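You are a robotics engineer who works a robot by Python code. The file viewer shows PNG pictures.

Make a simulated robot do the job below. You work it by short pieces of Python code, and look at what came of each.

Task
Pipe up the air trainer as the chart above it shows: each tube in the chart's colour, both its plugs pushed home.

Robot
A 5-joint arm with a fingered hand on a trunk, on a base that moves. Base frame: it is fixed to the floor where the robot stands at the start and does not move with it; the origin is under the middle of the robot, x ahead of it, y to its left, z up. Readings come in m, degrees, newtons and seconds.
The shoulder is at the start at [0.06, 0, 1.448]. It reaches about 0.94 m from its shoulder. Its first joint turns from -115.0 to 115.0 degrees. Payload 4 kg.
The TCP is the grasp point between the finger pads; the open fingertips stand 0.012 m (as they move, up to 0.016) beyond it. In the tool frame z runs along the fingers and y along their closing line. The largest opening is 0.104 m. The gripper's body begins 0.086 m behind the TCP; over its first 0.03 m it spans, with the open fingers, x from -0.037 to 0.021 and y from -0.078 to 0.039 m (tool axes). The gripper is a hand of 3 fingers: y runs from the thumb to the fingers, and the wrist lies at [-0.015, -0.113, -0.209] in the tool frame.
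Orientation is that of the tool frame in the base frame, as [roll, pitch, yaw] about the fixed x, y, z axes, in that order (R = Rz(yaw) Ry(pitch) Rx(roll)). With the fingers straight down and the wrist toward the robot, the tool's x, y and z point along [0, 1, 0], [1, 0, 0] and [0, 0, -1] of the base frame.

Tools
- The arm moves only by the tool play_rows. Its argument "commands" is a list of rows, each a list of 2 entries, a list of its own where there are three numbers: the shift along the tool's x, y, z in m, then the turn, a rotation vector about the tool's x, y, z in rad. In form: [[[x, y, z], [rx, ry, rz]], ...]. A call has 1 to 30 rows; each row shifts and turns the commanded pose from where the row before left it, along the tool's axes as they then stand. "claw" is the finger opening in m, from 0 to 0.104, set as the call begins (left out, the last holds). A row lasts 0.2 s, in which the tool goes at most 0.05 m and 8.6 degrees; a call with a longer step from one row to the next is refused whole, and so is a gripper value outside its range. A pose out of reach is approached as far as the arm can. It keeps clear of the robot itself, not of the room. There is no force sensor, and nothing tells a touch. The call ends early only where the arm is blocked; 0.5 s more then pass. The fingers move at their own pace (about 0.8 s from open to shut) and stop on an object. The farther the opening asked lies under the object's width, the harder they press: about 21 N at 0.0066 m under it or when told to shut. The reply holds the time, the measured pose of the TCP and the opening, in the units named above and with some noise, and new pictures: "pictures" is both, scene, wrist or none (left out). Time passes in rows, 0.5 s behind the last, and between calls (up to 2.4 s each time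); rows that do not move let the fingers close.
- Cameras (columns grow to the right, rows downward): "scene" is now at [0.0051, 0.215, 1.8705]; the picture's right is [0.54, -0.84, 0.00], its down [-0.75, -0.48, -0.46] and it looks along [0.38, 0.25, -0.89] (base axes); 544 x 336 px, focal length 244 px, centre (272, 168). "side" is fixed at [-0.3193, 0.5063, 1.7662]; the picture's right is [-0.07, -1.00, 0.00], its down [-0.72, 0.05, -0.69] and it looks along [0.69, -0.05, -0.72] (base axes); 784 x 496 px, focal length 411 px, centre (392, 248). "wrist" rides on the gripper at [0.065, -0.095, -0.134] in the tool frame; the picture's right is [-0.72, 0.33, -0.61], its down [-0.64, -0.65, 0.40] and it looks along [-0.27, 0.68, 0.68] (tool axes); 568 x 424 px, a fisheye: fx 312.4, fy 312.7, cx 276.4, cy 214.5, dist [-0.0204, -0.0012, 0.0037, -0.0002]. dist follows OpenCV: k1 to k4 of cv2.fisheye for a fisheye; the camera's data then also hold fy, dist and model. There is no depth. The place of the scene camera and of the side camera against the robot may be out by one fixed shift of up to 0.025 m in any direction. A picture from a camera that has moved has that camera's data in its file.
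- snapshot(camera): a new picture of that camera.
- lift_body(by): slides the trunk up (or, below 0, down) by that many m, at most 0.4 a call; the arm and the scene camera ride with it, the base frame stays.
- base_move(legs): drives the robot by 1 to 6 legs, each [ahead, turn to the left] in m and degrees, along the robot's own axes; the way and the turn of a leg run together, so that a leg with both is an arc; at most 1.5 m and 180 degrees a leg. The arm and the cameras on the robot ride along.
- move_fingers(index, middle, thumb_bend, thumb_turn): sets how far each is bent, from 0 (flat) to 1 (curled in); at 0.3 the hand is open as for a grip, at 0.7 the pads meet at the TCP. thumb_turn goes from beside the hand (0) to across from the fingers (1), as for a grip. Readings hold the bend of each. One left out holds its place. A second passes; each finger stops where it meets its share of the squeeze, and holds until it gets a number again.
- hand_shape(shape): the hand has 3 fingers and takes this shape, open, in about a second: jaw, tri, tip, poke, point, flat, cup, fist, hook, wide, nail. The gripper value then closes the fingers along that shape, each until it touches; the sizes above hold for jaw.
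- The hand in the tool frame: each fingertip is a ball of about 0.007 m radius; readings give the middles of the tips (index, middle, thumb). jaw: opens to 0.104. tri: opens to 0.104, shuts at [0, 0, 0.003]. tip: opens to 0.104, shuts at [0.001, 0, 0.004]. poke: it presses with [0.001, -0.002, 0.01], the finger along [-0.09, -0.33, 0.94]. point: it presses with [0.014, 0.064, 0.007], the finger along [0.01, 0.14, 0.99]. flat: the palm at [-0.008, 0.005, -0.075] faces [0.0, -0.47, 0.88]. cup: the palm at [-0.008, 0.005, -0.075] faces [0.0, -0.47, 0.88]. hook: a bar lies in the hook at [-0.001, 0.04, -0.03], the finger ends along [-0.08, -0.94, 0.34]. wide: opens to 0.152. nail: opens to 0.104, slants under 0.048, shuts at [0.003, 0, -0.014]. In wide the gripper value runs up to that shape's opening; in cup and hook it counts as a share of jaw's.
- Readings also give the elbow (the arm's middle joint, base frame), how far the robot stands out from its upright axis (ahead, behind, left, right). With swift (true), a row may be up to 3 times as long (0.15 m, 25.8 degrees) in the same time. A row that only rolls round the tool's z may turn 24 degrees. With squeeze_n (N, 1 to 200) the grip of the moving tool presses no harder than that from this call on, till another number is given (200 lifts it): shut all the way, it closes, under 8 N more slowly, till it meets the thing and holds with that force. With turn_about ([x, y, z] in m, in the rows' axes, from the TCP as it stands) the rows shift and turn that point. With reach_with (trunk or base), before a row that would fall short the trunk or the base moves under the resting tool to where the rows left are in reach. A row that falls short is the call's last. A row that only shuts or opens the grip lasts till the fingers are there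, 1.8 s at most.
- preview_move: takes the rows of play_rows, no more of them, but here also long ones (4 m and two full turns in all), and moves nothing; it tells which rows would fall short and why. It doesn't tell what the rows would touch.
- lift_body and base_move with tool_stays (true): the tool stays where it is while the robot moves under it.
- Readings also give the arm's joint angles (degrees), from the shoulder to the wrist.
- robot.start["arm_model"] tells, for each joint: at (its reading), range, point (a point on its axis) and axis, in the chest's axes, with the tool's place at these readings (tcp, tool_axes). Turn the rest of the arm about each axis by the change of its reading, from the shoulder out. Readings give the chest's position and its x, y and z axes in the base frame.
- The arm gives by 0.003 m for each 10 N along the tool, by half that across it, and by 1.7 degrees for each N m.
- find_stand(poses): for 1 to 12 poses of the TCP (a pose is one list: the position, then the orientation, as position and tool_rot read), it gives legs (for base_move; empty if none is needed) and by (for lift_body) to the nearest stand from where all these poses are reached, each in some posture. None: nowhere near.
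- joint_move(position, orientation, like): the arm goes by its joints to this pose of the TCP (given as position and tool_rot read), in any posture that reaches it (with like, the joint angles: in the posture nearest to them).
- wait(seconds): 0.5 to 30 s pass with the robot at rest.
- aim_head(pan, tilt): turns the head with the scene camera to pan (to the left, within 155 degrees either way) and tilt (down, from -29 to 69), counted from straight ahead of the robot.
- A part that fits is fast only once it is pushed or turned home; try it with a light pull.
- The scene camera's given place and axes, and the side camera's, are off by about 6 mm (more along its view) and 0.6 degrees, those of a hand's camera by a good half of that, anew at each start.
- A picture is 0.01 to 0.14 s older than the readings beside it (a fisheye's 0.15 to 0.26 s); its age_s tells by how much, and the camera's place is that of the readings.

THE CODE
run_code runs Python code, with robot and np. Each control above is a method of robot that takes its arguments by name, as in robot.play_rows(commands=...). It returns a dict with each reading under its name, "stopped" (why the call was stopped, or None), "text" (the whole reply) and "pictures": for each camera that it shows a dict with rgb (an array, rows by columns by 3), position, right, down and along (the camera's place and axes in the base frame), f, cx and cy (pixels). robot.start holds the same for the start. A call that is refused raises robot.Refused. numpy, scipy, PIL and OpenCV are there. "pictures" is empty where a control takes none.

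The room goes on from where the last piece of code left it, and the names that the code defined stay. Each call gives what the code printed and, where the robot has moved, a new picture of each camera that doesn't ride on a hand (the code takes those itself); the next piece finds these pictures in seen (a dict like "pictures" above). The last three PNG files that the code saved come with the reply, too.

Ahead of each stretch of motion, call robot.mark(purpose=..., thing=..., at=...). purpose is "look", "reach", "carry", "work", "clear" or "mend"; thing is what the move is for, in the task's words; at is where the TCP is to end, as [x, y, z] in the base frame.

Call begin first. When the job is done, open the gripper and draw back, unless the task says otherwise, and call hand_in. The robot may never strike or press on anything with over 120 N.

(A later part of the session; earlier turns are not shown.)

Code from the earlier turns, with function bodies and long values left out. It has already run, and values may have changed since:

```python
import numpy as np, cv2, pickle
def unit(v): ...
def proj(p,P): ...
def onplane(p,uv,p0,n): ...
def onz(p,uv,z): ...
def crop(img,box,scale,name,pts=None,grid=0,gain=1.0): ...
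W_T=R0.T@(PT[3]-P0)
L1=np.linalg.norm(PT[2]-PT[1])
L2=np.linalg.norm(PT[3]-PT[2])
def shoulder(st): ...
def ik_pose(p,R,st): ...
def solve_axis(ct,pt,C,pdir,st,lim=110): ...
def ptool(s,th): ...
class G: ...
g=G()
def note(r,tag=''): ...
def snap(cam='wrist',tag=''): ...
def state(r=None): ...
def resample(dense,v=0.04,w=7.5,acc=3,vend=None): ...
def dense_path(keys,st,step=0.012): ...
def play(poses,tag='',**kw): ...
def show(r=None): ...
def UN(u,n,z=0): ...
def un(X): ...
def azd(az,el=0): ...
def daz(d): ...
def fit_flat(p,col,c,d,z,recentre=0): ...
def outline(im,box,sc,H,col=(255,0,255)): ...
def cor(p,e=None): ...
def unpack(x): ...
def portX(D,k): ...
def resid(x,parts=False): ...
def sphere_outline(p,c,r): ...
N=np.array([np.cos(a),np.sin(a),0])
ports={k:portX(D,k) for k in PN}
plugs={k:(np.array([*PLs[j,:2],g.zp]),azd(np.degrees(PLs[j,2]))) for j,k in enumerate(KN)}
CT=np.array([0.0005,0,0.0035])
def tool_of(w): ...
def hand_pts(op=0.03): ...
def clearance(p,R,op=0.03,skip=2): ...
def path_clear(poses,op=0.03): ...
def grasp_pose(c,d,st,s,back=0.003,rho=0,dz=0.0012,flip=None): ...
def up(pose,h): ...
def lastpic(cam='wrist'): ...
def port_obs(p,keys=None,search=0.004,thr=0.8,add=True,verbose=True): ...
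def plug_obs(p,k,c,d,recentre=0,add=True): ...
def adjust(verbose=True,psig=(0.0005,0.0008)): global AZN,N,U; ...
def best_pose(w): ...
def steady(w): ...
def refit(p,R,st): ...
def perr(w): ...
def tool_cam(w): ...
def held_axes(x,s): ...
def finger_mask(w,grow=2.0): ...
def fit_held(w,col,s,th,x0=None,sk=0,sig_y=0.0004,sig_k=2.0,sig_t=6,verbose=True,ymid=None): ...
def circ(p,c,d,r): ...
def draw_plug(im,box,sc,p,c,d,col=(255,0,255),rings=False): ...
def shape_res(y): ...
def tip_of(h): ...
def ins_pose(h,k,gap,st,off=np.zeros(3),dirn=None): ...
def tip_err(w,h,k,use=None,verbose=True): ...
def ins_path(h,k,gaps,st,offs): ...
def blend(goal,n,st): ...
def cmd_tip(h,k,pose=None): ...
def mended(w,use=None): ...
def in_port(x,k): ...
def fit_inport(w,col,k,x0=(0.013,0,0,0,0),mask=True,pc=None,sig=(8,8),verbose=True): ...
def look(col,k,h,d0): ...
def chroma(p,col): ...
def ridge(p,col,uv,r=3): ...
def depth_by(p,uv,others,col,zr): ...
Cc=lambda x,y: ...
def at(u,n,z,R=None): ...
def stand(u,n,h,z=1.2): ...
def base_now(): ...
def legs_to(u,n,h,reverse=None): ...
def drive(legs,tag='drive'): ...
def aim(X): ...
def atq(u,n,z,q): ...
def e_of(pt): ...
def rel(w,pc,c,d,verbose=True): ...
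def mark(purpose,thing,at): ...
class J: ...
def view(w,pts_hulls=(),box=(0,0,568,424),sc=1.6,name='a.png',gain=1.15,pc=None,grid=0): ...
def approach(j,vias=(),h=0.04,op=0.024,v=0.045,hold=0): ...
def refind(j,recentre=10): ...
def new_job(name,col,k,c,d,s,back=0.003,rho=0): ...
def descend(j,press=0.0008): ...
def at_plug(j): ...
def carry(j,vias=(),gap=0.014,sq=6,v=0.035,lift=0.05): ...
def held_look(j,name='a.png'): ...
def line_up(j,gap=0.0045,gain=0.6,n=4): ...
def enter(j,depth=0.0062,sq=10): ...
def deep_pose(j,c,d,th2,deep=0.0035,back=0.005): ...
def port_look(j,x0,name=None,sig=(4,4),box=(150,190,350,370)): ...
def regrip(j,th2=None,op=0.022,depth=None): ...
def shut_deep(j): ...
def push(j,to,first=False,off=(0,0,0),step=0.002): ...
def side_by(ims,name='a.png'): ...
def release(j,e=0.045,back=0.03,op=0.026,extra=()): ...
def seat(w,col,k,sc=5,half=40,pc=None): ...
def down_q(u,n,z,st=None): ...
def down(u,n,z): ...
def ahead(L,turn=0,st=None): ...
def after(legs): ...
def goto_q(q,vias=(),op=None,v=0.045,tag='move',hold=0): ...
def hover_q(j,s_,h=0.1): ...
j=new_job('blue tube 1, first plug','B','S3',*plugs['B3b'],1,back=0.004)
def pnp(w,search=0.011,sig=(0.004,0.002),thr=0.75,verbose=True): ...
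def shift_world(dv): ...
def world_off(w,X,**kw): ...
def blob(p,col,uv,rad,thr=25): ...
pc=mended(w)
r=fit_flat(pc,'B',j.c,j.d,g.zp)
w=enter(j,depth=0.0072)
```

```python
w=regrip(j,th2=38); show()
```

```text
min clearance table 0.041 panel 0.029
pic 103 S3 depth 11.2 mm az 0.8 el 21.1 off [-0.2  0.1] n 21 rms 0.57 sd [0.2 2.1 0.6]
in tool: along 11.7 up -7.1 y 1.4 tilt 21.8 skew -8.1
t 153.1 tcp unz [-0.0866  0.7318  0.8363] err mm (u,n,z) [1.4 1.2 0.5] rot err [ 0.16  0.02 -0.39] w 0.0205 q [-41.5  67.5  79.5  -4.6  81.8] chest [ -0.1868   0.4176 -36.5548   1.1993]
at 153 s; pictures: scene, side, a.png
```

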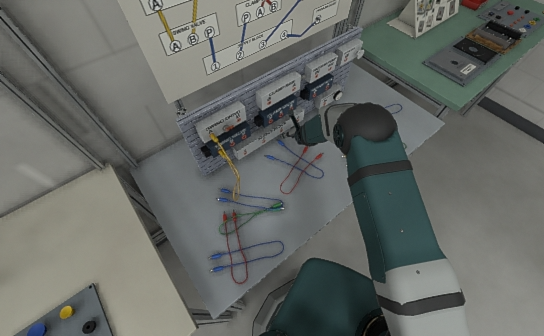

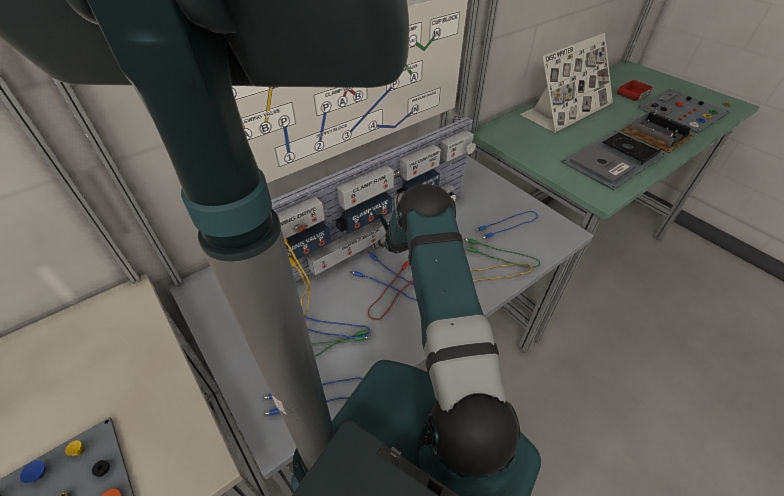

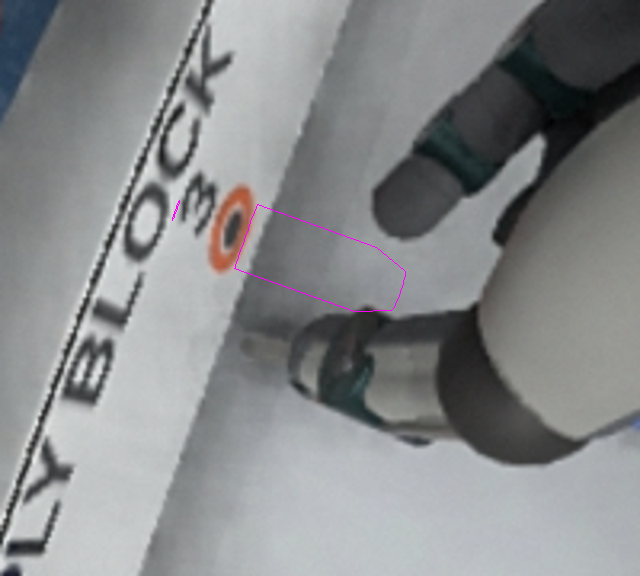

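```python
seenw={}
for t,r,c in g.log:
    if 'fingertips' in r: print('%-28s w %.4f'%(t[:28],r['grip_width']),np.round(1e3*np.array(r['fingertips']),1).tolist(), r.get('finger bends',''))
print([k for k in g.last.keys()])
print(g.last['text'] if 'text' in g.last else '')
w=steady(snap(tag='dropped')); crop(w['rgb'],(0,0,568,424),2,'a.png',gain=1.3)
```

```text
shape                        w 0.1030 [[1.6, 58.1, 3.7], [-8.2, -2.7, -42.0], [0.6, -59.4, 1.6]] 
over Y1a high                w 0.0311 [[0.4, 22.0, 3.2], [-8.1, -4.7, -47.8], [0.3, -22.7, 3.4]] 
lower                        w 0.0311 [[0.4, 22.0, 3.2], [-8.1, -4.7, -47.8], [0.3, -22.7, 3.4]] 
over Y1a 4cm                 w 0.0264 [[-0.2, 18.3, 4.0], [-8.1, -4.7, -47.8], [-0.2, -19.4, 3.2]] 
over Y1a 14mm                w 0.0264 [[-0.2, 18.3, 4.0], [-8.1, -4.7, -47.8], [-0.2, -19.4, 3.2]] 
at Y1a                       w 0.0268 [[-0.2, 18.3, 4.0], [-8.1, -4.7, -47.8], [-0.2, -19.4, 3.2]] 
settle Y1a                   w 0.0223 [[0.0, 18.4, 3.7], [-8.1, -4.7, -47.8], [-1.3, -21.2, 3.6]] 
close Y1a                    w 0.0105 [[-0.7, 14.6, 5.1], [-8.1, -4.7, -47.8], [-0.2, -13.5, 3.4]] 
lift Y1a                     w 0.0067 [[0.9, 10.5, 4.5], [-9.8, -2.6, -59.0], [1.3, -12.1, 2.9]] 
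before SV_A                  w 0.0080 [[0.7, 11.3, 3.3], [-8.8, -1.2, -59.0], [-0.3, -10.5, 2.4]] 
near SV_A                    w 0.0062 [[0.9, 11.3, 4.4], [-8.0, -3.6, -55.2], [0.7, -11.4, 3.6]] 
enter SV_A                   w 0.0074 [[1.4, 9.4, 4.2], [-7.8, -2.6, -56.8], [1.5, -10.5, 3.0]] 
push SV_A                    w 0.0046 [[2.3, 4.6, 3.0], [-8.9, -4.3, -51.0], [-0.1, -6.3, 2.1]] 
open SV_A                    w 0.0194 [[1.4, 17.0, 4.3], [-9.1, -4.0, -48.2], [0.3, -18.1, 3.5]] 
regrip SV_A                  w 0.0220 [[-0.1, 16.3, 3.9], [-8.4, -3.5, -47.2], [0.3, -19.0, 3.6]] 
close SV_A                   w 0.0083 [[2.0, 8.7, 3.2], [-9.2, -3.2, -53.7], [-0.6, -13.1, 2.5]] 
push SV_A                    w 0.0088 [[2.0, 8.7, 3.2], [-8.8, -3.6, -58.5], [2.1, -11.6, 1.9]] 
push SV_A                    w 0.0087 [[0.6, 9.1, 2.9], [-8.0, -1.8, -59.4], [2.1, -11.6, 1.9]] 
push SV_A                    w 0.0089 [[0.9, 7.8, 3.5], [-8.0, -1.8, -59.4], [3.1, -12.6, 2.7]] 
push SV_A                    w 0.0091 [[0.9, 7.8, 3.5], [-8.0, -1.8, -59.4], [5.4, -12.7, 2.8]] 
tug SV_A                     w 0.0082 [[0.0, 8.4, 2.8], [-8.0, -1.8, -59.4], [1.1, -11.6, 1.3]] 
off SV_A                     w 0.0275 [[-0.6, 20.0, 4.1], [-9.2, -3.6, -47.4], [0.6, -21.1, 2.8]] 
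pre tube                     w 0.0309 [[0.2, 22.3, 4.1], [-9.2, -3.6, -47.4], [0.1, -22.4, 2.7]] 
at tube                      w 0.0309 [[0.2, 22.3, 4.1], [-9.2, -3.6, -47.4], [0.1, -22.4, 2.7]] 
pinch tube                   w 0.0000 [[2.5, 3.8, 4.6], [-9.2, -3.6, -47.4], [-1.1, -5.0, 3.8]] 
lift tube                    w 0.0000 [[2.5, 3.8, 4.6], [-8.4, -3.0, -58.2], [-0.6, -4.6, 3.8]] 
lift tube                    w 0.0000 [[2.5, 3.8, 4.6], [-8.4, -3.0, -58.2], [-0.6, -4.6, 3.8]] 
lay tube                     w 0.0000 [[2.5, 3.8, 4.6], [-8.4, -3.0, -58.2], [-0.6, -4.6, 3.8]] 
over Y1b                     w 0.0264 [[0.0, 20.1, 4.1], [-8.4, -2.8, -46.8], [0.6, -20.6, 2.7]] 
ring                         w 0.0001 [[2.3, 7.6, 4.6], [-8.4, -2.8, -46.8], [-0.1, -9.4, 3.1]] 
draw back                    w 0.0001 [[2.1, 2.9, 3.9], [-8.9, -2.3, -52.5], [0.1, -4.9, 3.0]] 
draw back                    w 0.0001 [[2.1, 2.9, 3.9], [-8.9, -2.3, -52.5], [-1.1, -6.1, 3.6]] 
off tube                     w 0.0332 [[-0.2, 24.2, 4.4], [-8.4, -2.6, -46.7], [0.0, -25.0, 3.4]] 
straddle                     w 0.0332 [[-0.2, 24.2, 4.4], [-8.4, -2.6, -46.7], [0.0, -25.0, 3.4]] 
ring                         w 0.0000 [[1.8, 6.0, 4.0], [-8.7, -3.6, -48.8], [0.1, -5.2, 3.5]] 
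swing right                  w 0.0000 [[0.9, 8.8, 4.8], [-9.4, -2.9, -53.3], [-1.1, -1.3, 3.1]] 
swing left                   w 0.0000 [[1.7, 7.2, 3.6], [-9.4, -2.9, -53.3], [0.1, -2.1, 2.8]] 
off tube                     w 0.0302 [[-0.4, 22.2, 4.2], [-8.7, -2.9, -47.7], [-0.3, -22.9, 2.6]] 
lower tube                   w 0.0302 [[-0.4, 22.2, 4.2], [-8.7, -2.9, -47.7], [-0.3, -22.9, 2.6]] 
open wide                    w 0.0853 [[0.4, 48.9, 4.0], [-9.3, -3.3, -47.2], [0.1, -49.5, 2.6]] 
back off                     w 0.0854 [[0.4, 48.9, 4.0], [-9.3, -3.3, -47.2], [0.0, -51.0, 3.2]] 
drive                        w 0.0854 [[0.4, 48.9, 4.0], [-9.3, -3.3, -47.2], [0.0, -51.0, 3.2]] 
aim                          w 0.0854 [[0.4, 48.9, 4.0], [-9.3, -3.3, -47.2], [0.0, -51.0, 3.2]] 
over yellow tube, second plu w 0.0238 [[0.2, 18.7, 4.5], [-9.4, -4.2, -46.9], [0.1, -20.2, 3.1]] 
at yellow tube, second plug  w 0.0238 [[0.2, 18.7, 4.5], [-9.4, -4.2, -46.9], [0.1, -20.2, 3.1]] 
close yellow tube, second pl w 0.0058 [[0.4, 13.9, 4.8], [-9.4, -4.2, -46.9], [-0.8, -11.8, 4.3]] 
before SD_A                  w 0.0048 [[1.2, 12.5, 4.8], [-7.5, -3.4, -54.5], [-0.3, -10.9, 3.0]] 
near SD_A                    w 0.0048 [[1.2, 12.5, 4.8], [-7.5, -3.4, -54.5], [-0.3, -10.9, 3.0]] 
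enter SD_A                   w 0.0053 [[0.9, 9.5, 3.8], [-7.8, -1.7, -58.5], [1.0, -10.2, 3.6]] 
enter SD_A                   w 0.0047 [[0.9, 9.5, 3.8], [-7.8, -1.7, -58.5], [1.0, -10.2, 3.6]] 
regrip SD_A                  w 0.0225 [[-0.1, 18.7, 3.9], [-9.3, -3.5, -47.3], [0.1, -18.5, 3.2]] 
centre SD_A                  w 0.0225 [[-0.1, 18.7, 3.9], [-9.3, -3.5, -47.3], [0.1, -18.5, 3.2]] 
shut SD_A                    w 0.0050 [[2.2, 7.8, 3.8], [-8.8, -3.3, -53.6], [0.2, -11.4, 2.3]] 
push SD_A                    w 0.0050 [[2.2, 7.6, 5.1], [-9.1, -1.7, -57.4], [1.7, -12.0, 2.1]] 
push SD_A                    w 0.0051 [[2.8, 7.9, 3.7], [-9.1, -1.7, -57.4], [3.0, -11.5, 3.3]] 
push SD_A                    w 0.0043 [[2.6, 9.2, 5.1], [-9.1, -1.7, -57.4], [-1.8, -12.2, 1.8]] 
off SD_A                     w 0.0278 [[0.4, 20.3, 4.7], [-7.1, -4.1, -48.7], [0.0, -21.4, 3.0]] 
sweep loop                   w 0.0002 [[3.4, 3.9, 3.7], [-7.9, -3.2, -57.0], [-0.4, -6.2, 3.0]] 
move                         w 0.0247 [[-0.2, 18.6, 3.9], [-7.4, -3.3, -47.2], [-0.4, -20.0, 2.6]] 
drive                        w 0.0247 [[-0.2, 18.6, 3.9], [-7.4, -3.3, -47.2], [-0.4, -20.0, 2.6]] 
over blue tube 1, first plug w 0.0247 [[-0.2, 18.6, 3.9], [-7.4, -3.3, -47.2], [-0.4, -20.0, 2.6]] 
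at blue tube 1, first plug   w 0.0253 [[-0.2, 18.6, 3.9], [-7.4, -3.3, -47.2], [0.1, -19.8, 2.3]] 
close blue tube 1, first plu w 0.0129 [[-0.1, 12.8, 3.8], [-7.4, -3.3, -47.2], [0.9, -13.6, 2.7]] 
before S3                    w 0.0079 [[0.4, 10.7, 4.0], [-7.3, -3.9, -54.3], [0.5, -11.8, 3.1]] 
near S3                      w 0.0079 [[0.4, 10.7, 4.0], [-7.3, -3.9, -54.3], [1.8, -12.1, 2.5]] 
enter S3                     w 0.0090 [[0.7, 9.6, 3.8], [-8.7, -2.3, -58.3], [-0.1, -11.3, 3.3]] 
regrip S3                    w 0.0205 [[0.5, 17.1, 4.1], [-9.6, -3.6, -46.9], [0.6, -18.6, 3.8]] 
['stopped', 'text', 'clock', 'position', 'tool_rot', 'grip_width', 'shape', 'bend', 'fingertips', 'joint angles', 'elbow', "joints allow a turn about the tool's z of", 'trunk travel left (down, up)', 'robot x, y, heading', 'stands out', 'chest position', 'chest axes', 'head pan, tilt', 'pictures']
clock: 153.1
position: [0.56, 0.479, 0.8363]
tool_rot: [-149.2, -37.1, 15.0]
grip_width: 0.0205
shape: tip
bend: [0.61, 0.93, 0.62, 1.0]
fingertips: [[0.0005, 0.0171, 0.0041], [-0.0096, -0.0036, -0.0469], [0.0006, -0.0186, 0.0038]]
joint angles: [-41.5, 67.5, 0.0, 79.5, 0.0, -4.6, 81.8]
elbow: [0.1864, 0.4082, 1.2949]
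joints allow a turn about the tool's z of: [20.0, 0.0]
trunk travel left (down, up): [-0.712, 0.278]
robot x, y, heading: [-0.1849, 0.4192, -36.6]
stands out: [0.612, 0.286, 0.515, 0.326]
chest position: [-0.1868, 0.4176, 1.1993]
chest axes: [[0.8033, -0.5956, -0.0001], [0.5956, 0.8033, -0.0003], [0.0002, 0.0002, 1.0]]
head pan, tilt: [31.8, 59.5]
at 153 s; pictures: a.png
```

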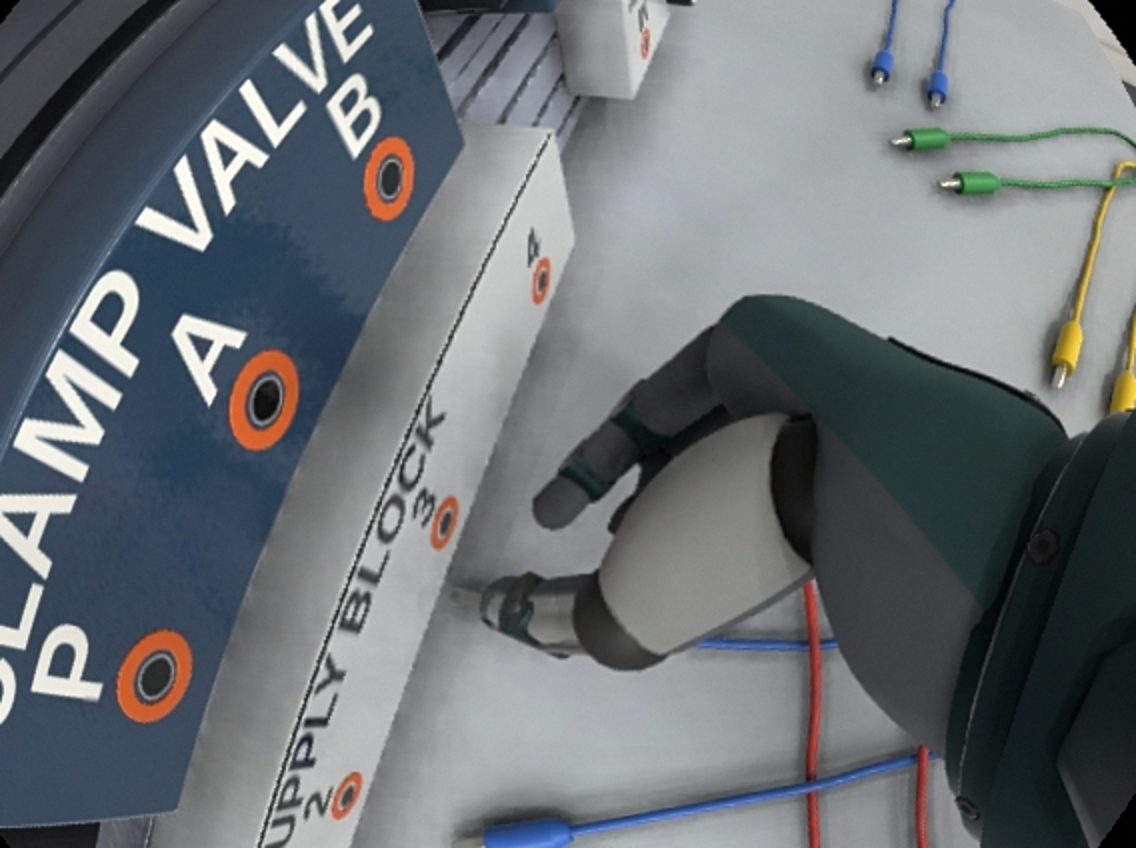

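```python
pc=mended(w); print(pc['seen'])
side_by([crop(w['rgb'],(210,270,330,350),5,None,grid=10,gain=1.5),crop(w['rgb'],(370,280,490,424),5*80/144,None,grid=10,gain=1.4).resize((333,400))])
tipX=onz(pc,(226,298),g.zp); t1=onz(pc,(352,321),g.zp-0.003); t2=onz(pc,(415,322),g.zp-0.003)
print(un(tipX),un(t1),un(t2),daz(tipX-t1),daz(t1-t2))
sd=snap('side'); sc=snap('scene')
side_by([crop(sd['rgb'],(340,230,440,330),6,None,grid=10,gain=1.3),crop(sc['rgb'],(255,125,335,205),7.5,None,grid=10,gain=1.3)],'b.png')
print(un(g.cmd[1][:,1]))
```

```text
['CV_P', 'CV_A', 'CV_B', 'S2', 'S3', 'S4']
[-0.1055  0.7685  0.7868] [-0.0943  0.6748  0.7838] [-0.0842  0.6285  0.7838] 6.8028908417970975 12.295682867651568
[ 0.9136  0.0213 -0.4062]
at 153 s; pictures: a.png, b.png
```

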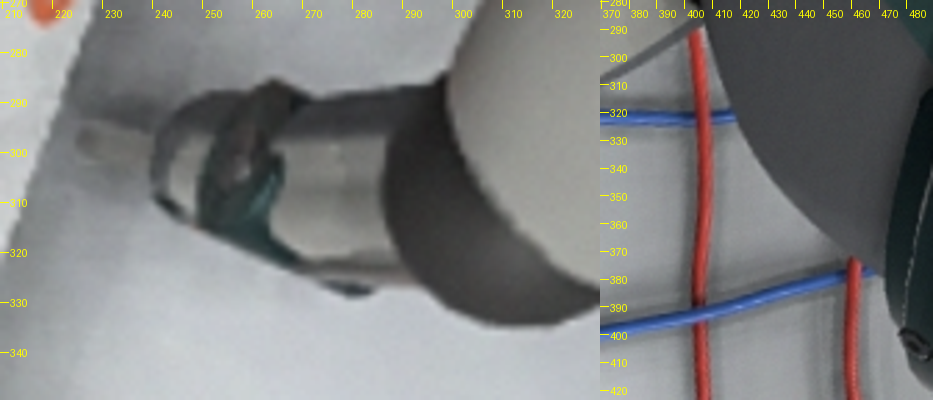

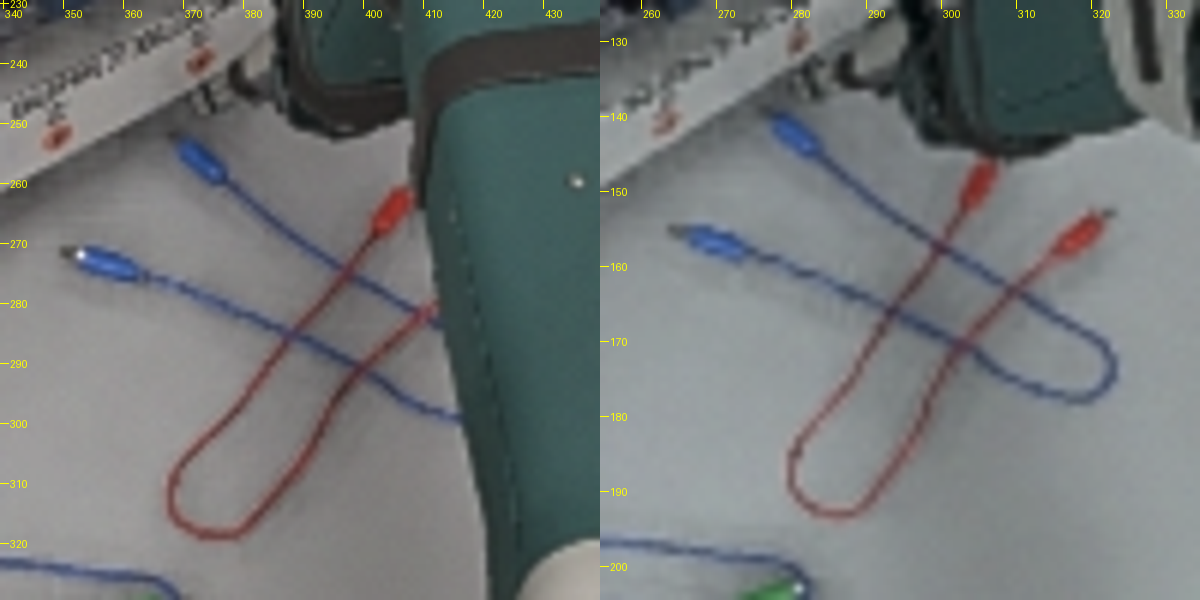

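```python
d=azd(7); c=tipX-0.026*d; plugs['B3b']=(c,d)
r=fit_flat(pc,'B',onz(pc,(262,418),g.zp),azd(36),g.zp); print('B3a',un(r[0]),daz(r[1]),r[3]) 
for nm,p in (('side',sd),('scene',sc)):
    q,obs=pnp(p,search=0.02,sig=(0.01,0.01),thr=0.5)
    for k,uv,az in ((('B3b',(372.5,256),7),('B3a',(357,273),36),('R2a',(404.5,264),-45)) if nm=='side' else (('B3b',(280.5,142),7),('B3a',(269.5,156),36),('R2a',(304.5,149),-45),('R2b',(318,155.5),-65))):
        r=fit_flat(q,k[0],onz(q,uv,g.zp),azd(az),g.zp); 
        if r: print('  ',k,un(r[0]),round(daz(r[1]),1),round(r[3],2))
print('L1+L2',L1+L2)
for L in (0,-0.06,-0.12,-0.16,-0.2):
    s_=ahead(L)
    try:
        p,R,th,q=grasp_pose(c,d,s_,1,back=0.004); print(L,un(shoulder(s_)),'th %.1f'%th,np.round(q),clearance(p,R,0.024))
    except Exception as e: print(L,e)
    for k in('VV_P','S3','S2','CV_P','S1','SV_P'):
        h=(CT+0.004*ptool(1,42),ptool(1,42)); Ls=solve_axis(tip_of(h),h[1],ports[k]+0.02*N,N,s_)
        print('     ',k,[(round(x[0]),np.round(x[3]).tolist(),clearance(x[1],x[2],0.013)) for x in Ls[:1]])
```

```text
B3a [-0.1841  0.7146  0.7868] 30.684086400428622 0.36444023385817137
side 105 11 ports; shift unz mm [ 3.9 -2.5  1. ] turn deg [-0.06 -0.    0.03] res 0.06
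   B3b [-0.1026  0.7435  0.7868] 6.7 0.35
   B3a [-0.1835  0.7135  0.7868] 33.3 0.31
   R2a [-0.0425  0.6524  0.7868] -68.9 0.35
   B3b [-0.1107  0.755   0.7868] 11.8 0.6
   B3a [-0.1914  0.7253  0.7868] 32.3 0.56
   R2a [-0.0507  0.6642  0.7868] -68.7 0.63
   R2b [-0.0315  0.6038  0.7868] -88.7 0.58
L1+L2 0.6980008967609821
0 no level grasp
      VV_P [(15, [-31.0, 70.0, 55.0, 11.0, 70.0], (np.float64(0.146), 7, np.float64(0.016), 3))]
      S3 [(26, [-42.0, 69.0, 75.0, -2.0, 84.0], (np.float64(0.044), 7, np.float64(0.016), 3))]
      S2 [(31, [-49.0, 65.0, 84.0, -4.0, 93.0], (np.float64(0.041), 7, np.float64(0.016), 3))]
      CV_P [(29, [-46.0, 54.0, 87.0, 3.0, 89.0], (np.float64(0.137), 7, np.float64(0.016), 3))]
      S1 [(36, [-56.0, 63.0, 90.0, -6.0, 102.0], (np.float64(0.037), 7, np.float64(0.016), 3))]
      SV_P [(36, [-56.0, 50.0, 96.0, 1.0, 101.0], (np.float64(0.133), 7, np.float64(0.016), 3))]
-0.06 no level grasp
      VV_P [(12, [-29.0, 88.0, 19.0, 27.0, 67.0], (np.float64(0.148), 7, np.float64(0.016), 3))]
      S3 [(23, [-39.0, 75.0, 61.0, 5.0, 81.0], (np.float64(0.046), 7, np.float64(0.016), 3))]
      S2 [(28, [-45.0, 70.0, 74.0, 1.0, 88.0], (np.float64(0.042), 7, np.float64(0.016), 3))]
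      CV_P [(26, [-43.0, 59.0, 76.0, 8.0, 85.0], (np.float64(0.139), 7, np.float64(0.016), 3))]
      S1 [(33, [-52.0, 66.0, 82.0, -2.0, 97.0], (np.float64(0.039), 7, np.float64(0.016), 3))]
      SV_P [(33, [-52.0, 54.0, 87.0, 5.0, 96.0], (np.float64(0.134), 7, np.float64(0.016), 3))]
-0.12 [-0.5074  0.0569  1.1993] th 61.3 [-37.  93.  52. -32.  72.] (np.float64(-0.002), 7, np.float64(0.03), 2)
      VV_P []
      S3 [(20, [-36.0, 85.0, 41.0, 14.0, 77.0], (np.float64(0.048), 7, np.float64(0.016), 3))]
      S2 [(25, [-42.0, 76.0, 60.0, 7.0, 84.0], (np.float64(0.044), 7, np.float64(0.016), 3))]
      CV_P [(23, [-40.0, 66.0, 62.0, 14.0, 81.0], (np.float64(0.141), 7, np.float64(0.016), 3))]
      S1 [(31, [-48.0, 70.0, 71.0, 3.0, 92.0], (np.float64(0.041), 7, np.float64(0.016), 3))]
      SV_P [(30, [-48.0, 58.0, 77.0, 9.0, 92.0], (np.float64(0.136), 7, np.float64(0.016), 3))]
-0.16 [-0.5451  0.0434  1.1993] th 55.8 [-35.  98.  37. -18.  68.] (np.float64(0.001), 7, np.float64(0.029), 2)
      VV_P []
      S3 []
      S2 [(24, [-40.0, 82.0, 47.0, 13.0, 82.0], (np.float64(0.045), 7, np.float64(0.016), 3))]
      CV_P [(22, [-38.0, 72.0, 49.0, 19.0, 79.0], (np.float64(0.142), 7, np.float64(0.016), 3))]
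      S1 [(29, [-46.0, 74.0, 62.0, 7.0, 89.0], (np.float64(0.042), 7, np.float64(0.016), 3))]
      SV_P [(29, [-46.0, 62.0, 69.0, 13.0, 89.0], (np.float64(0.137), 7, np.float64(0.016), 3))]
-0.2 no level grasp
      VV_P []
      S3 []
      S2 [(22, [-38.0, 92.0, 25.0, 23.0, 80.0], (np.float64(0.046), 7, np.float64(0.016), 3))]
      CV_P [(20, [-36.0, 83.0, 29.0, 28.0, 77.0], (np.float64(0.143), 7, np.float64(0.016), 3))]
      S1 [(27, [-44.0, 79.0, 51.0, 13.0, 87.0], (np.float64(0.043), 7, np.float64(0.016), 3))]
      SV_P [(27, [-44.0, 67.0, 59.0, 17.0, 86.0], (np.float64(0.138), 7, np.float64(0.016), 3))]
at 153 s; pictures: none, as the robot has not moved
```

```python
plugs['B3a']=(UN(-0.1838,0.714,g.zp),azd(32.5)); plugs['B3b']=(UN(-0.1026,0.7432,g.zp),azd(7))
j=new_job('blue tube 1, first plug','B','S3',*plugs['B3a'],1,back=0.004)
st=state(); p,R,j.th,q=grasp_pose(j.c,j.d,st,1,back=j.back); print(j.th,np.round(q),clearance(p,R,0.024))
mark('mend',j.name,p)
r=note(robot.hand_shape(shape='nail'),'nail'); print(r['fingertips'],r['bend'],r['grip_width'])
q0=ik_pose(*g.cmd,st)[0]
keys=[g.cmd,atq(-0.125,0.705,0.855,q0+0.45*(q-q0)),up((p,R),0.075)]
poses=resample(dense_path(keys,st),v=0.03,w=8,acc=2.5,vend=4); print(len(poses),path_clear(poses,0.05))
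r=play(poses,'over B3a',claw=0.024,squeeze_n=5,pictures='none'); print(r['fingertips'],r['bend'],r['grip_width'])
w=refind(j)
crop(w['rgb'],(200,170,360,350),5,'b.png',gain=1.5,grid=10)
```

```text
31.895988819690295 [-48.  70.  91. -28.  46.] (np.float64(0.016), 7, np.float64(0.036), 2)
[[-0.0001, 0.058, 0.0012], [-0.0096, -0.0036, -0.0469], [0.0002, -0.0591, 0.0026]] [0.32, 0.93, 0.34, 0.98] 0.0915
8 min clearance table 0.045 panel 0.029
[[0.0018, 0.0196, -0.0139], [-0.0092, -0.0046, -0.0481], [0.0022, -0.0193, -0.0156]] [0.72, 0.93, 0.5, 1.0] 0.024
pic 107 off cmd mm [-1.1 -0.1  0.7] deg [ 0.14  0.08 -0.17]
ports seen ['SV_P', 'CV_P', 'CV_A', 'S1', 'S2'] shift [ 1.3 -1.9  1.6]
plug [-0.1925  0.7276  0.7868] az 35.9 n 33 rms 0.35; moved mm [-8.7 13.6  0. ] deg 3.4
at 156 s; pictures: scene, side, a.png, b.png
```

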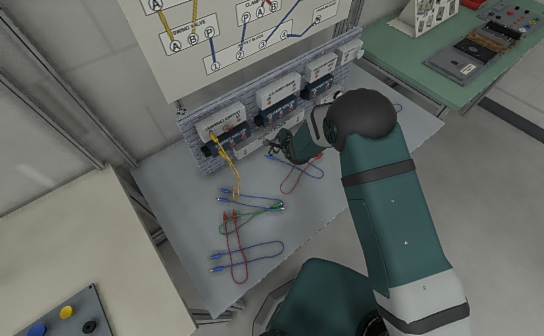

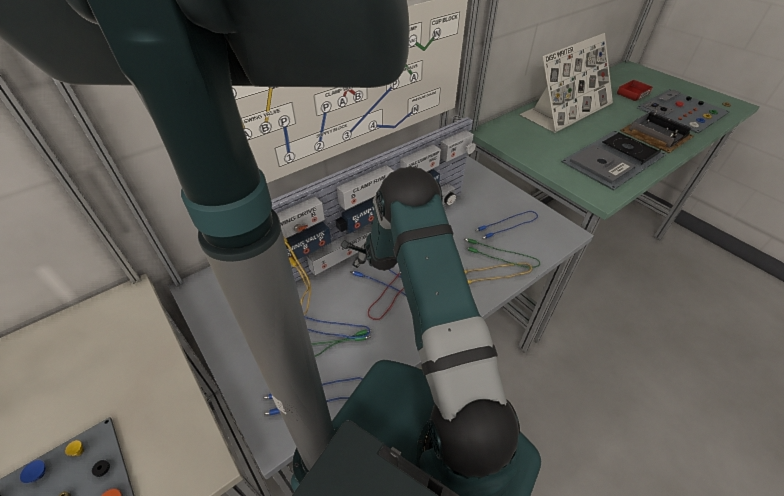

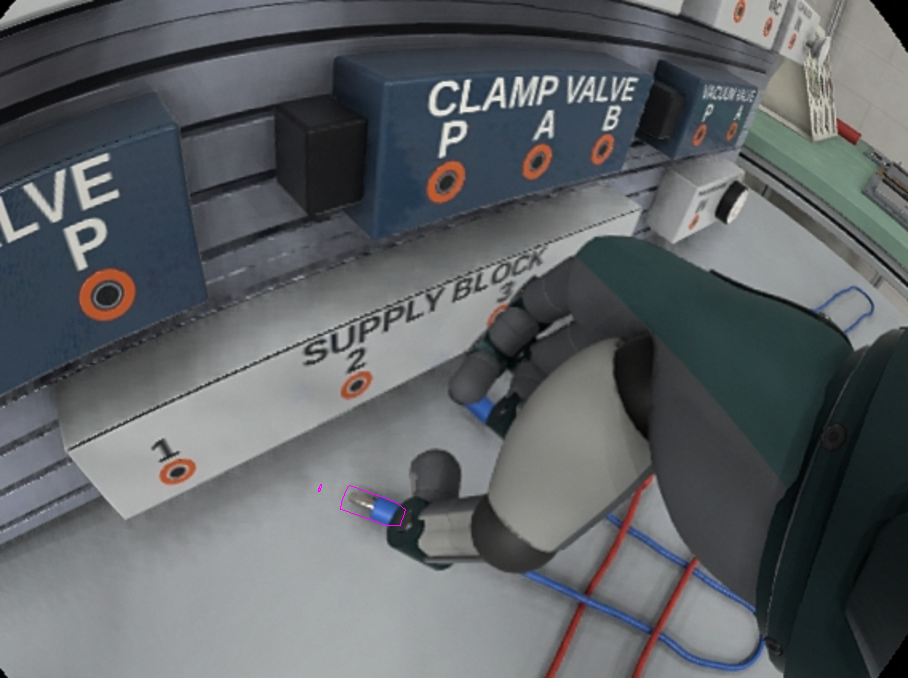

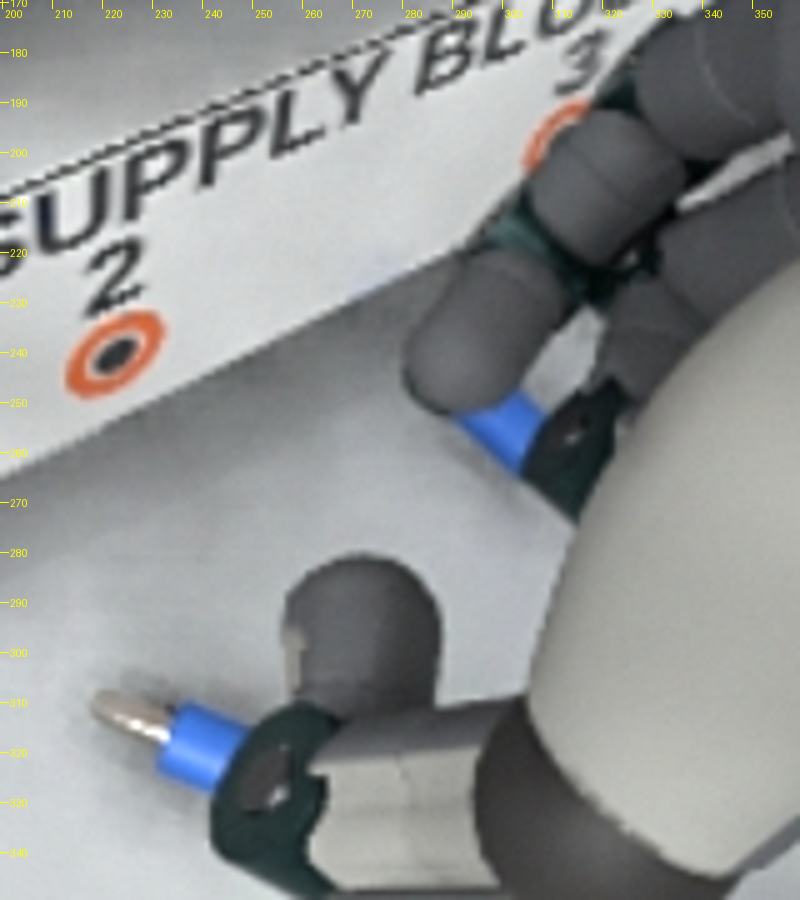

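```python
wc=tool_cam(w)
for nm,uv in (('thumb DIP',(253,328)),('thumb tip',(272,295)),('index tip',(293,239)),('index DIP',(305,219)),('thumb MCP',(320,330))):
    print(nm,np.round(1e3*onplane(wc,uv,[0.002,0,0],np.array([1.,0,0])),1))
print('mid joint',np.round(1e3*onplane(wc,(315,257),[-0.012,0,0],np.array([1.,0,0])),1))
print([np.round(proj(wc,np.array(t)),1) for t in g.last['fingertips']])
pc=mended(w); pq,_=pnp(w)
box=(200,270,300,350); ims=[]
for P in (cor(w),pc,pq):
    im=crop(w['rgb'],box,4.5,None,gain=1.4); draw_plug(im,box,4.5,P,j.c,j.d); ims.append(im)
side_by(ims)
```

```text
thumb DIP [  2.  -39.  -11.2]
thumb tip [  2.  -20.1 -15.8]
index tip [  2.   20.7 -13.3]
index DIP [  2.   35.5 -17.8]
thumb MCP [  2.  -47.3 -58.8]
mid joint [-12.   14.9 -20.2]
[array([293.4, 240.2]), array([341.9, 265.8]), array([272. , 293.6])]
wrist 107 6 ports; shift unz mm [ 1.5 -1.8  1.9] turn deg [-0.11  0.06  0.05] res 0.09
at 156 s; pictures: a.png
```

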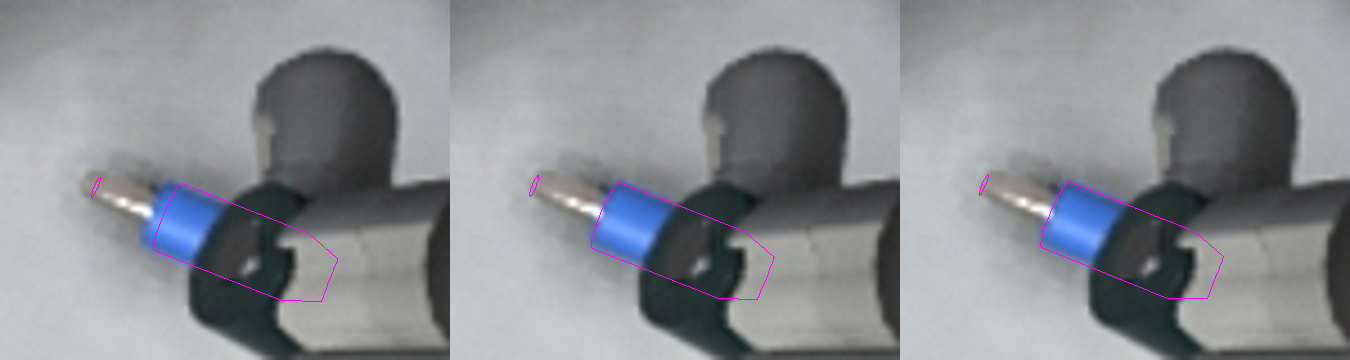

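```python
CT_TIP=np.array([0.0005,0,0.0035]); CT_NAIL=np.array([0.002,0,-0.0145]); CT=CT_NAIL.copy()
j.fit=None
w=descend(j,press=0.0015); show(); print(g.last['fingertips'])
pc=mended(w); print(np.round(1e3*un(pc['position']-cor(w)['position']),1)); ct,dt=rel(w,pc,j.c,j.d)
box=(190,190,370,370); im=crop(w['rgb'],box,4.5,None,gain=1.4); draw_plug(im,box,4.5,pc,j.c,j.d); im.save('a.png')
```

```text
pic 108 off cmd mm [-1.4  0.4  1.1] deg [-0.26  0.14  0.04] pinch - plug: along -2.9 left 0.9 up 1.6
t 158.9 tcp unz [-0.1849  0.7163  0.7746] err mm (u,n,z) [0.  0.5 0.5] rot err [-0.08  0.31 -0.03] w 0.0245 q [-48.5  72.4  88.4 -28.2  46.8] chest [ -0.1869   0.4176 -36.5548   1.1993]
[[0.0018, 0.0196, -0.0139], [-0.0089, -0.0048, -0.0466], [0.0022, -0.0193, -0.0156]]
[ 0.8 -1.3  0.8]
in tool: along 4.5 up -2.4 y 0.9 tilt 32.6 skew 0.0
at 159 s; pictures: scene, side, a.png
```

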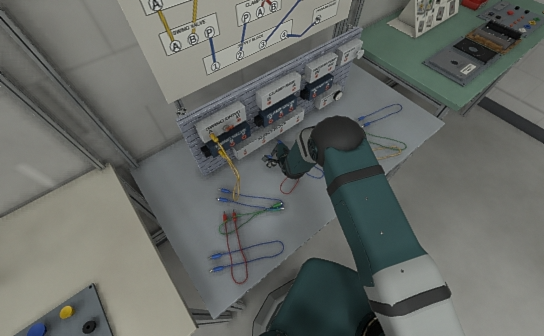

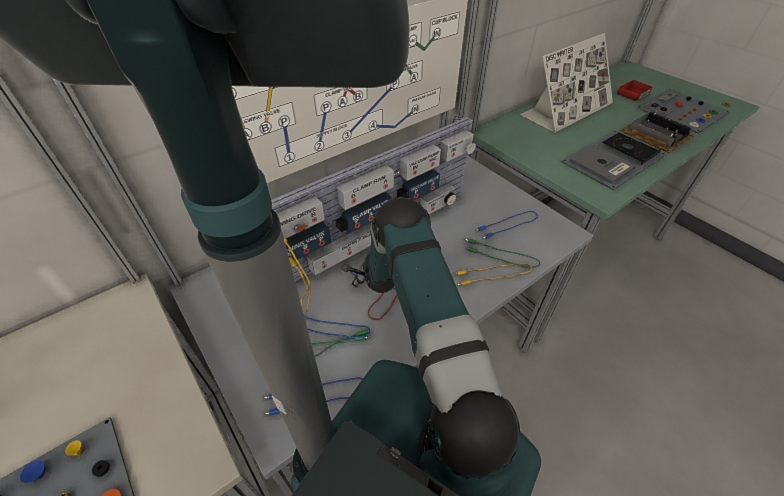

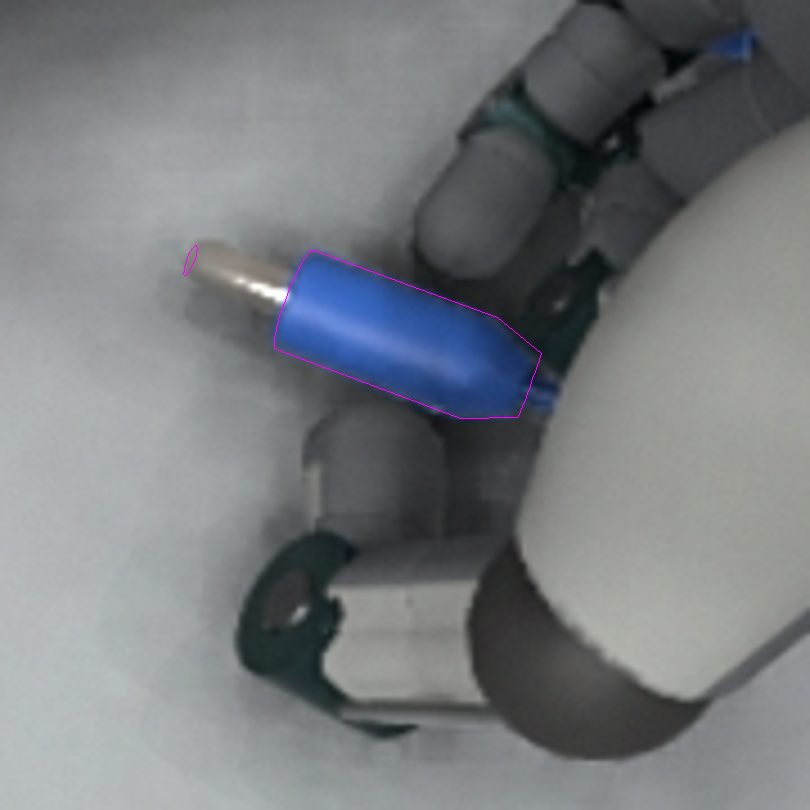

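```python
play([up(g.cmd,-0.002)],'touch table',pictures='none'); show(); print(g.last['fingertips'])
w=steady(snap(tag='touch')); print(perr(w)); pc=mended(w); print(pc['seen'],np.round(1e3*un(pc['position']-cor(w)['position']),1)); ct,dt=rel(w,pc,j.c,j.d)
im=crop(w['rgb'],box,4.5,None,gain=1.4); draw_plug(im,box,4.5,pc,j.c,j.d); im.save('a.png')
```

```text
t 159.3 tcp unz [-0.1848  0.7163  0.7744] err mm (u,n,z) [0.2 0.5 2.3] rot err [-0.08  0.31 -0.03] w 0.0246 q [-48.5  72.5  88.2 -28.2  46.8] chest [ -0.1873   0.4174 -36.5548   1.1994]
[[0.0018, 0.0196, -0.0139], [-0.0089, -0.0048, -0.0466], [0.0022, -0.0193, -0.0156]]
pic 109 off cmd mm [-1.2  0.5  3. ] deg [-0.23  0.13  0.04]
['S1', 'S2', 'S3'] [ 0.8 -1.7  0.9]
in tool: along 4.8 up -2.4 y 1.0 tilt 32.6 skew 0.0
at 159 s; pictures: scene, side, a.png
```

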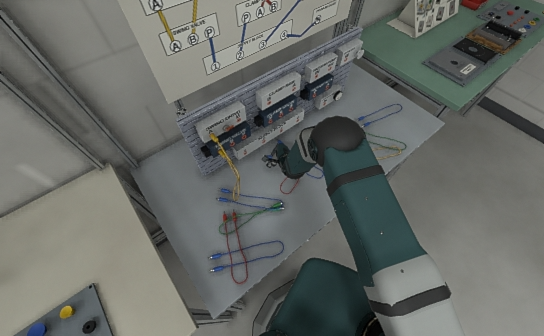

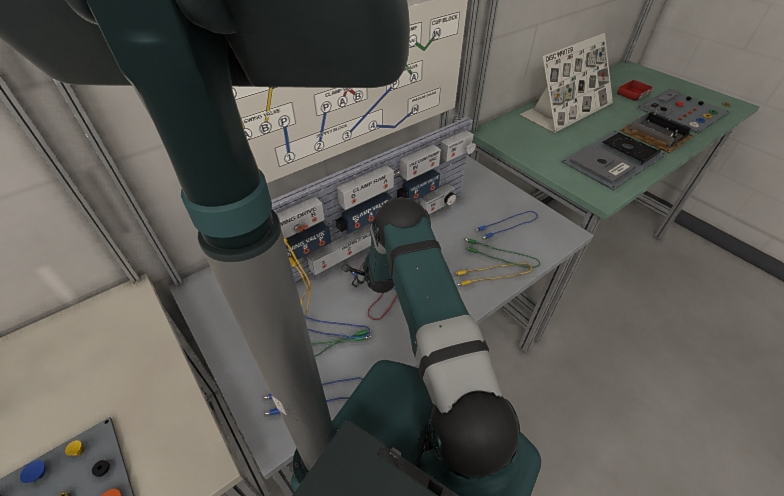

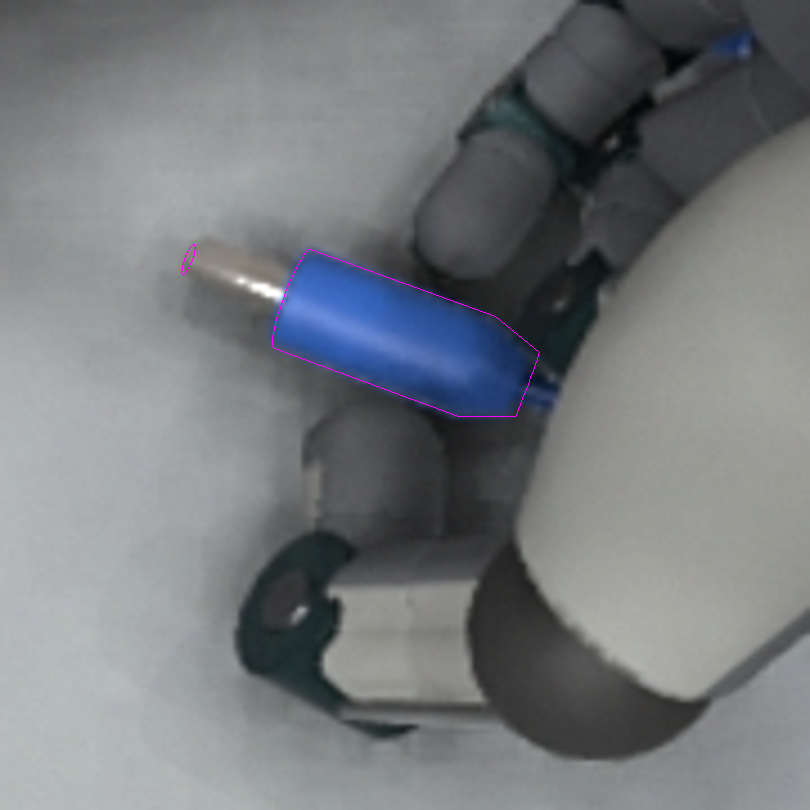

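```python
src='''
def finger_mask(w,grow=4.0):
    wc=tool_cam(w); T=np.array(w['rd']['fingertips'][2]); M=np.zeros(w['rgb'].shape[:2],np.uint8)
    L=((0,0,.0078),(-.002,-.006,.008),(-.004,-.012,.008),(-.007,-.022,.0095),(-.02,-.026,.010),(-.035,-.028,.012)) if w['rd'].get('shape')=='nail' else ((0,0,.0075),(-.004,-.001,.009),(-.008,-.003,.009),(-.016,-.005,.009),(-.024,-.008,.009))
    for dz,dy,r in L:
        c=T+[0,dy,dz]; uv=proj(wc,c); cv2.circle(M,(int(round(uv[0])),int(round(uv[1]))),int(312*r/np.linalg.norm(c-wc['position'])+grow),1,-1)
    return M>0
def hand_pts(op=0.03):
    """(points in the tool frame, radii) standing in for the hand"""
    h=op/2+0.007
    if CT[2]<0: P=[([.002,h,-.0145],.007),([.002,-h,-.0145],.007),([.002,h+.018,-.022],.009),([.002,-h-.023,-.023],.010),([0.003,h+.03,-.045],.011),([0,-h-.028,-.058],.016),([-.012,.04,-.04],.010),([-.012,.01,-.031],.009)]
    else: P=[([0,h,.0035],.007),([0,-h,.0035],.007),([0,h+.012,-.02],.009),([0,-h-.012,-.02],.010),([0.003,h+.022,-.045],.011),([0,-h-.018,-.045],.016),([-.012,.05,-.05],.012),([-.018,.035,-.03],.010)]
    for x in(-.022,.006):
        for y,z in[(.035,-.07),(.02,-.1),(-.03,-.075),(-.06,-.1)]: P.append(([x,y,z],.016))
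    P+=[([-.015,-.055,-.13],.045),([-.015,-.085,-.17],.042),(list(W_T),.05),([.068,-.097,-.138],.022),([.04,-.095,-.15],.015)]
    return np.array([p for p,_ in P],float),np.array([r for _,r in P])
'''
open('lib22.py','w').write(src); exec(src)
w=carry(j,sink=-0.0012,lift=0.035,sq=5); print(g.last['fingertips'])
```

```text
closed to 0.0163
11 min clearance table 0.011 panel 0.028
t 163.0 tcp unz [-0.092   0.7238  0.8284] err mm (u,n,z) [ 0.5 -0.4  0.2] rot err [-0.04 -0.04  0.11] w 0.0074 q [-41.5  68.3  74.8   7.4  78.6] chest [ -0.1869   0.4176 -36.5548   1.1993]
held: along 5.2 up -4.4 y 0.0 mm, tilt 30.4 skew -0.2, n 111 rms 0.24, sd [0.2 0.3 0.3 1.5 1.1]
in tool: along 5.7 up -3.8
pic 110 tip-port mm [  1.2 -11.5   1.5] by readings [  0.1 -10.8   0.1] cmd [ -0.3 -11.2  -0.4] az -0.7 el 2.1 ['CV_P', 'CV_A', 'CV_B', 'S2', 'S3', 'S4'] res 0.15
[[0.0024, 0.0089, -0.0144], [-0.0089, -0.0048, -0.0549], [0.003, -0.0143, -0.0153]]
at 163 s; pictures: scene, side, a.png
```

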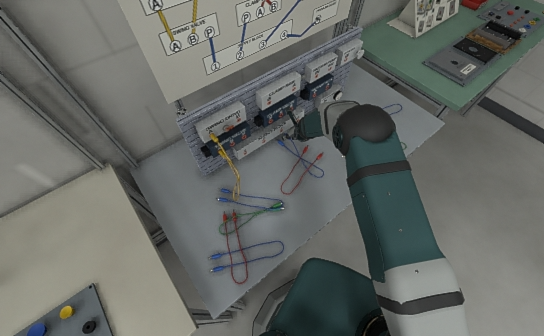

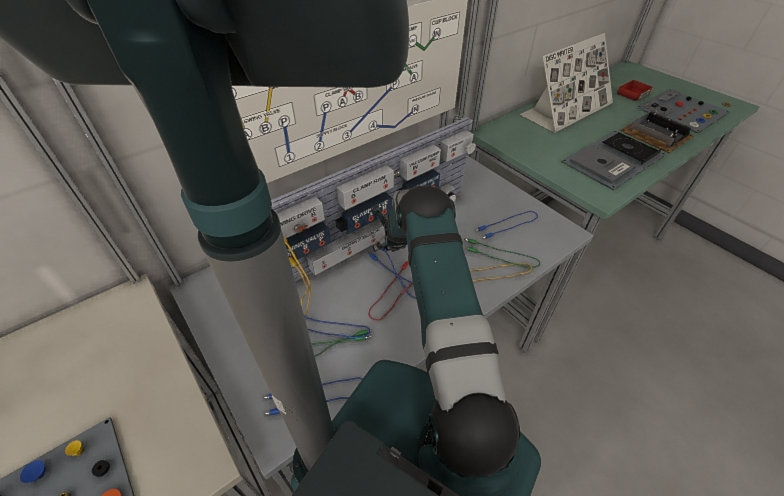

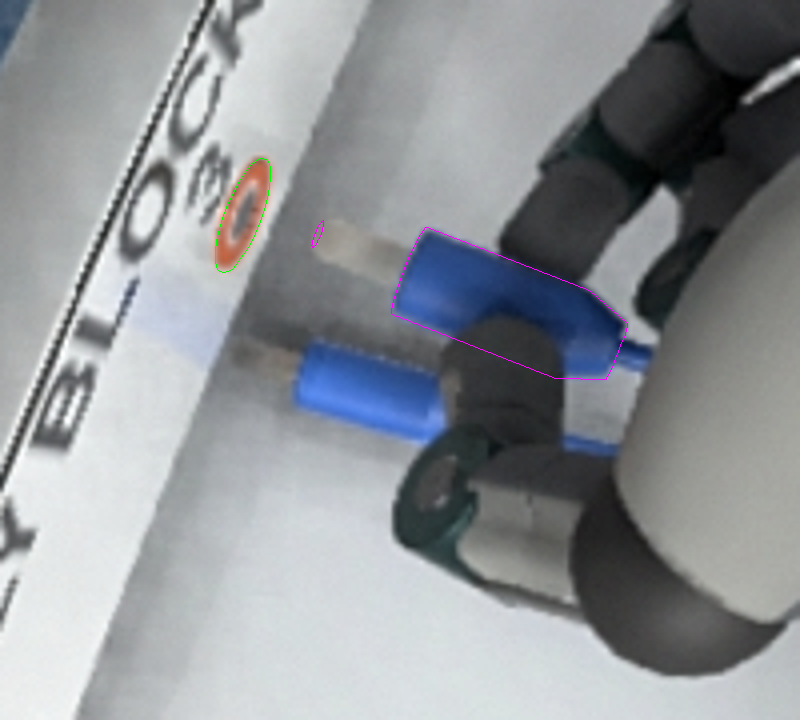

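```python
x,E=fit_held(w,'B',1,31,x0=j.x,sig_y=0.004,ymid=0); c_,d_=held_axes(x,1); print('up',1e3*(c_-CT)@e_of(d_))
x2,E=fit_held(w,'B',1,31,x0=j.x,sig_y=0.0003); c_,d_=held_axes(x2,1); print('up',1e3*(c_-CT)@e_of(d_))
wc=tool_cam(w); box=(240,215,330,305); sc=9
def ball(im,box,sc,wc,c,r,col): outline(im,box,sc,circ(wc,np.array(c),unit(np.array(c)-wc['position']),r),col)
im=crop(w['rgb'],box,sc,None,gain=1.8,grid=10)
for t in (g.last['fingertips'][0],g.last['fingertips'][2]): ball(im,box,sc,wc,t,0.0075,(255,255,0))
w0=g.pics[109]; box0=(240,220,330,310); im0=crop(w0['rgb'],box0,sc,None,gain=1.8,grid=10)
for t in (w0['rd']['fingertips'][0],w0['rd']['fingertips'][2]): ball(im0,box0,sc,tool_cam(w0),t,0.0075,(255,255,0))
side_by([im0,im])
crop(w['rgb'],(0,0,568,424),1.8,'b.png',gain=1.3)
```

```text
held: along 5.3 up -4.5 y 0.1 mm, tilt 30.2 skew -0.3, n 111 rms 0.25, sd [0.3 0.4 0.5 1.6 1.1]
up -3.819849408111834
held: along 5.1 up -3.9 y -0.4 mm, tilt 29.3 skew -1.0, n 112 rms 0.26, sd [0.3 0.4 0.5 1.6 1.1]
up -3.2075986386089252
at 163 s; pictures: a.png, b.png
```

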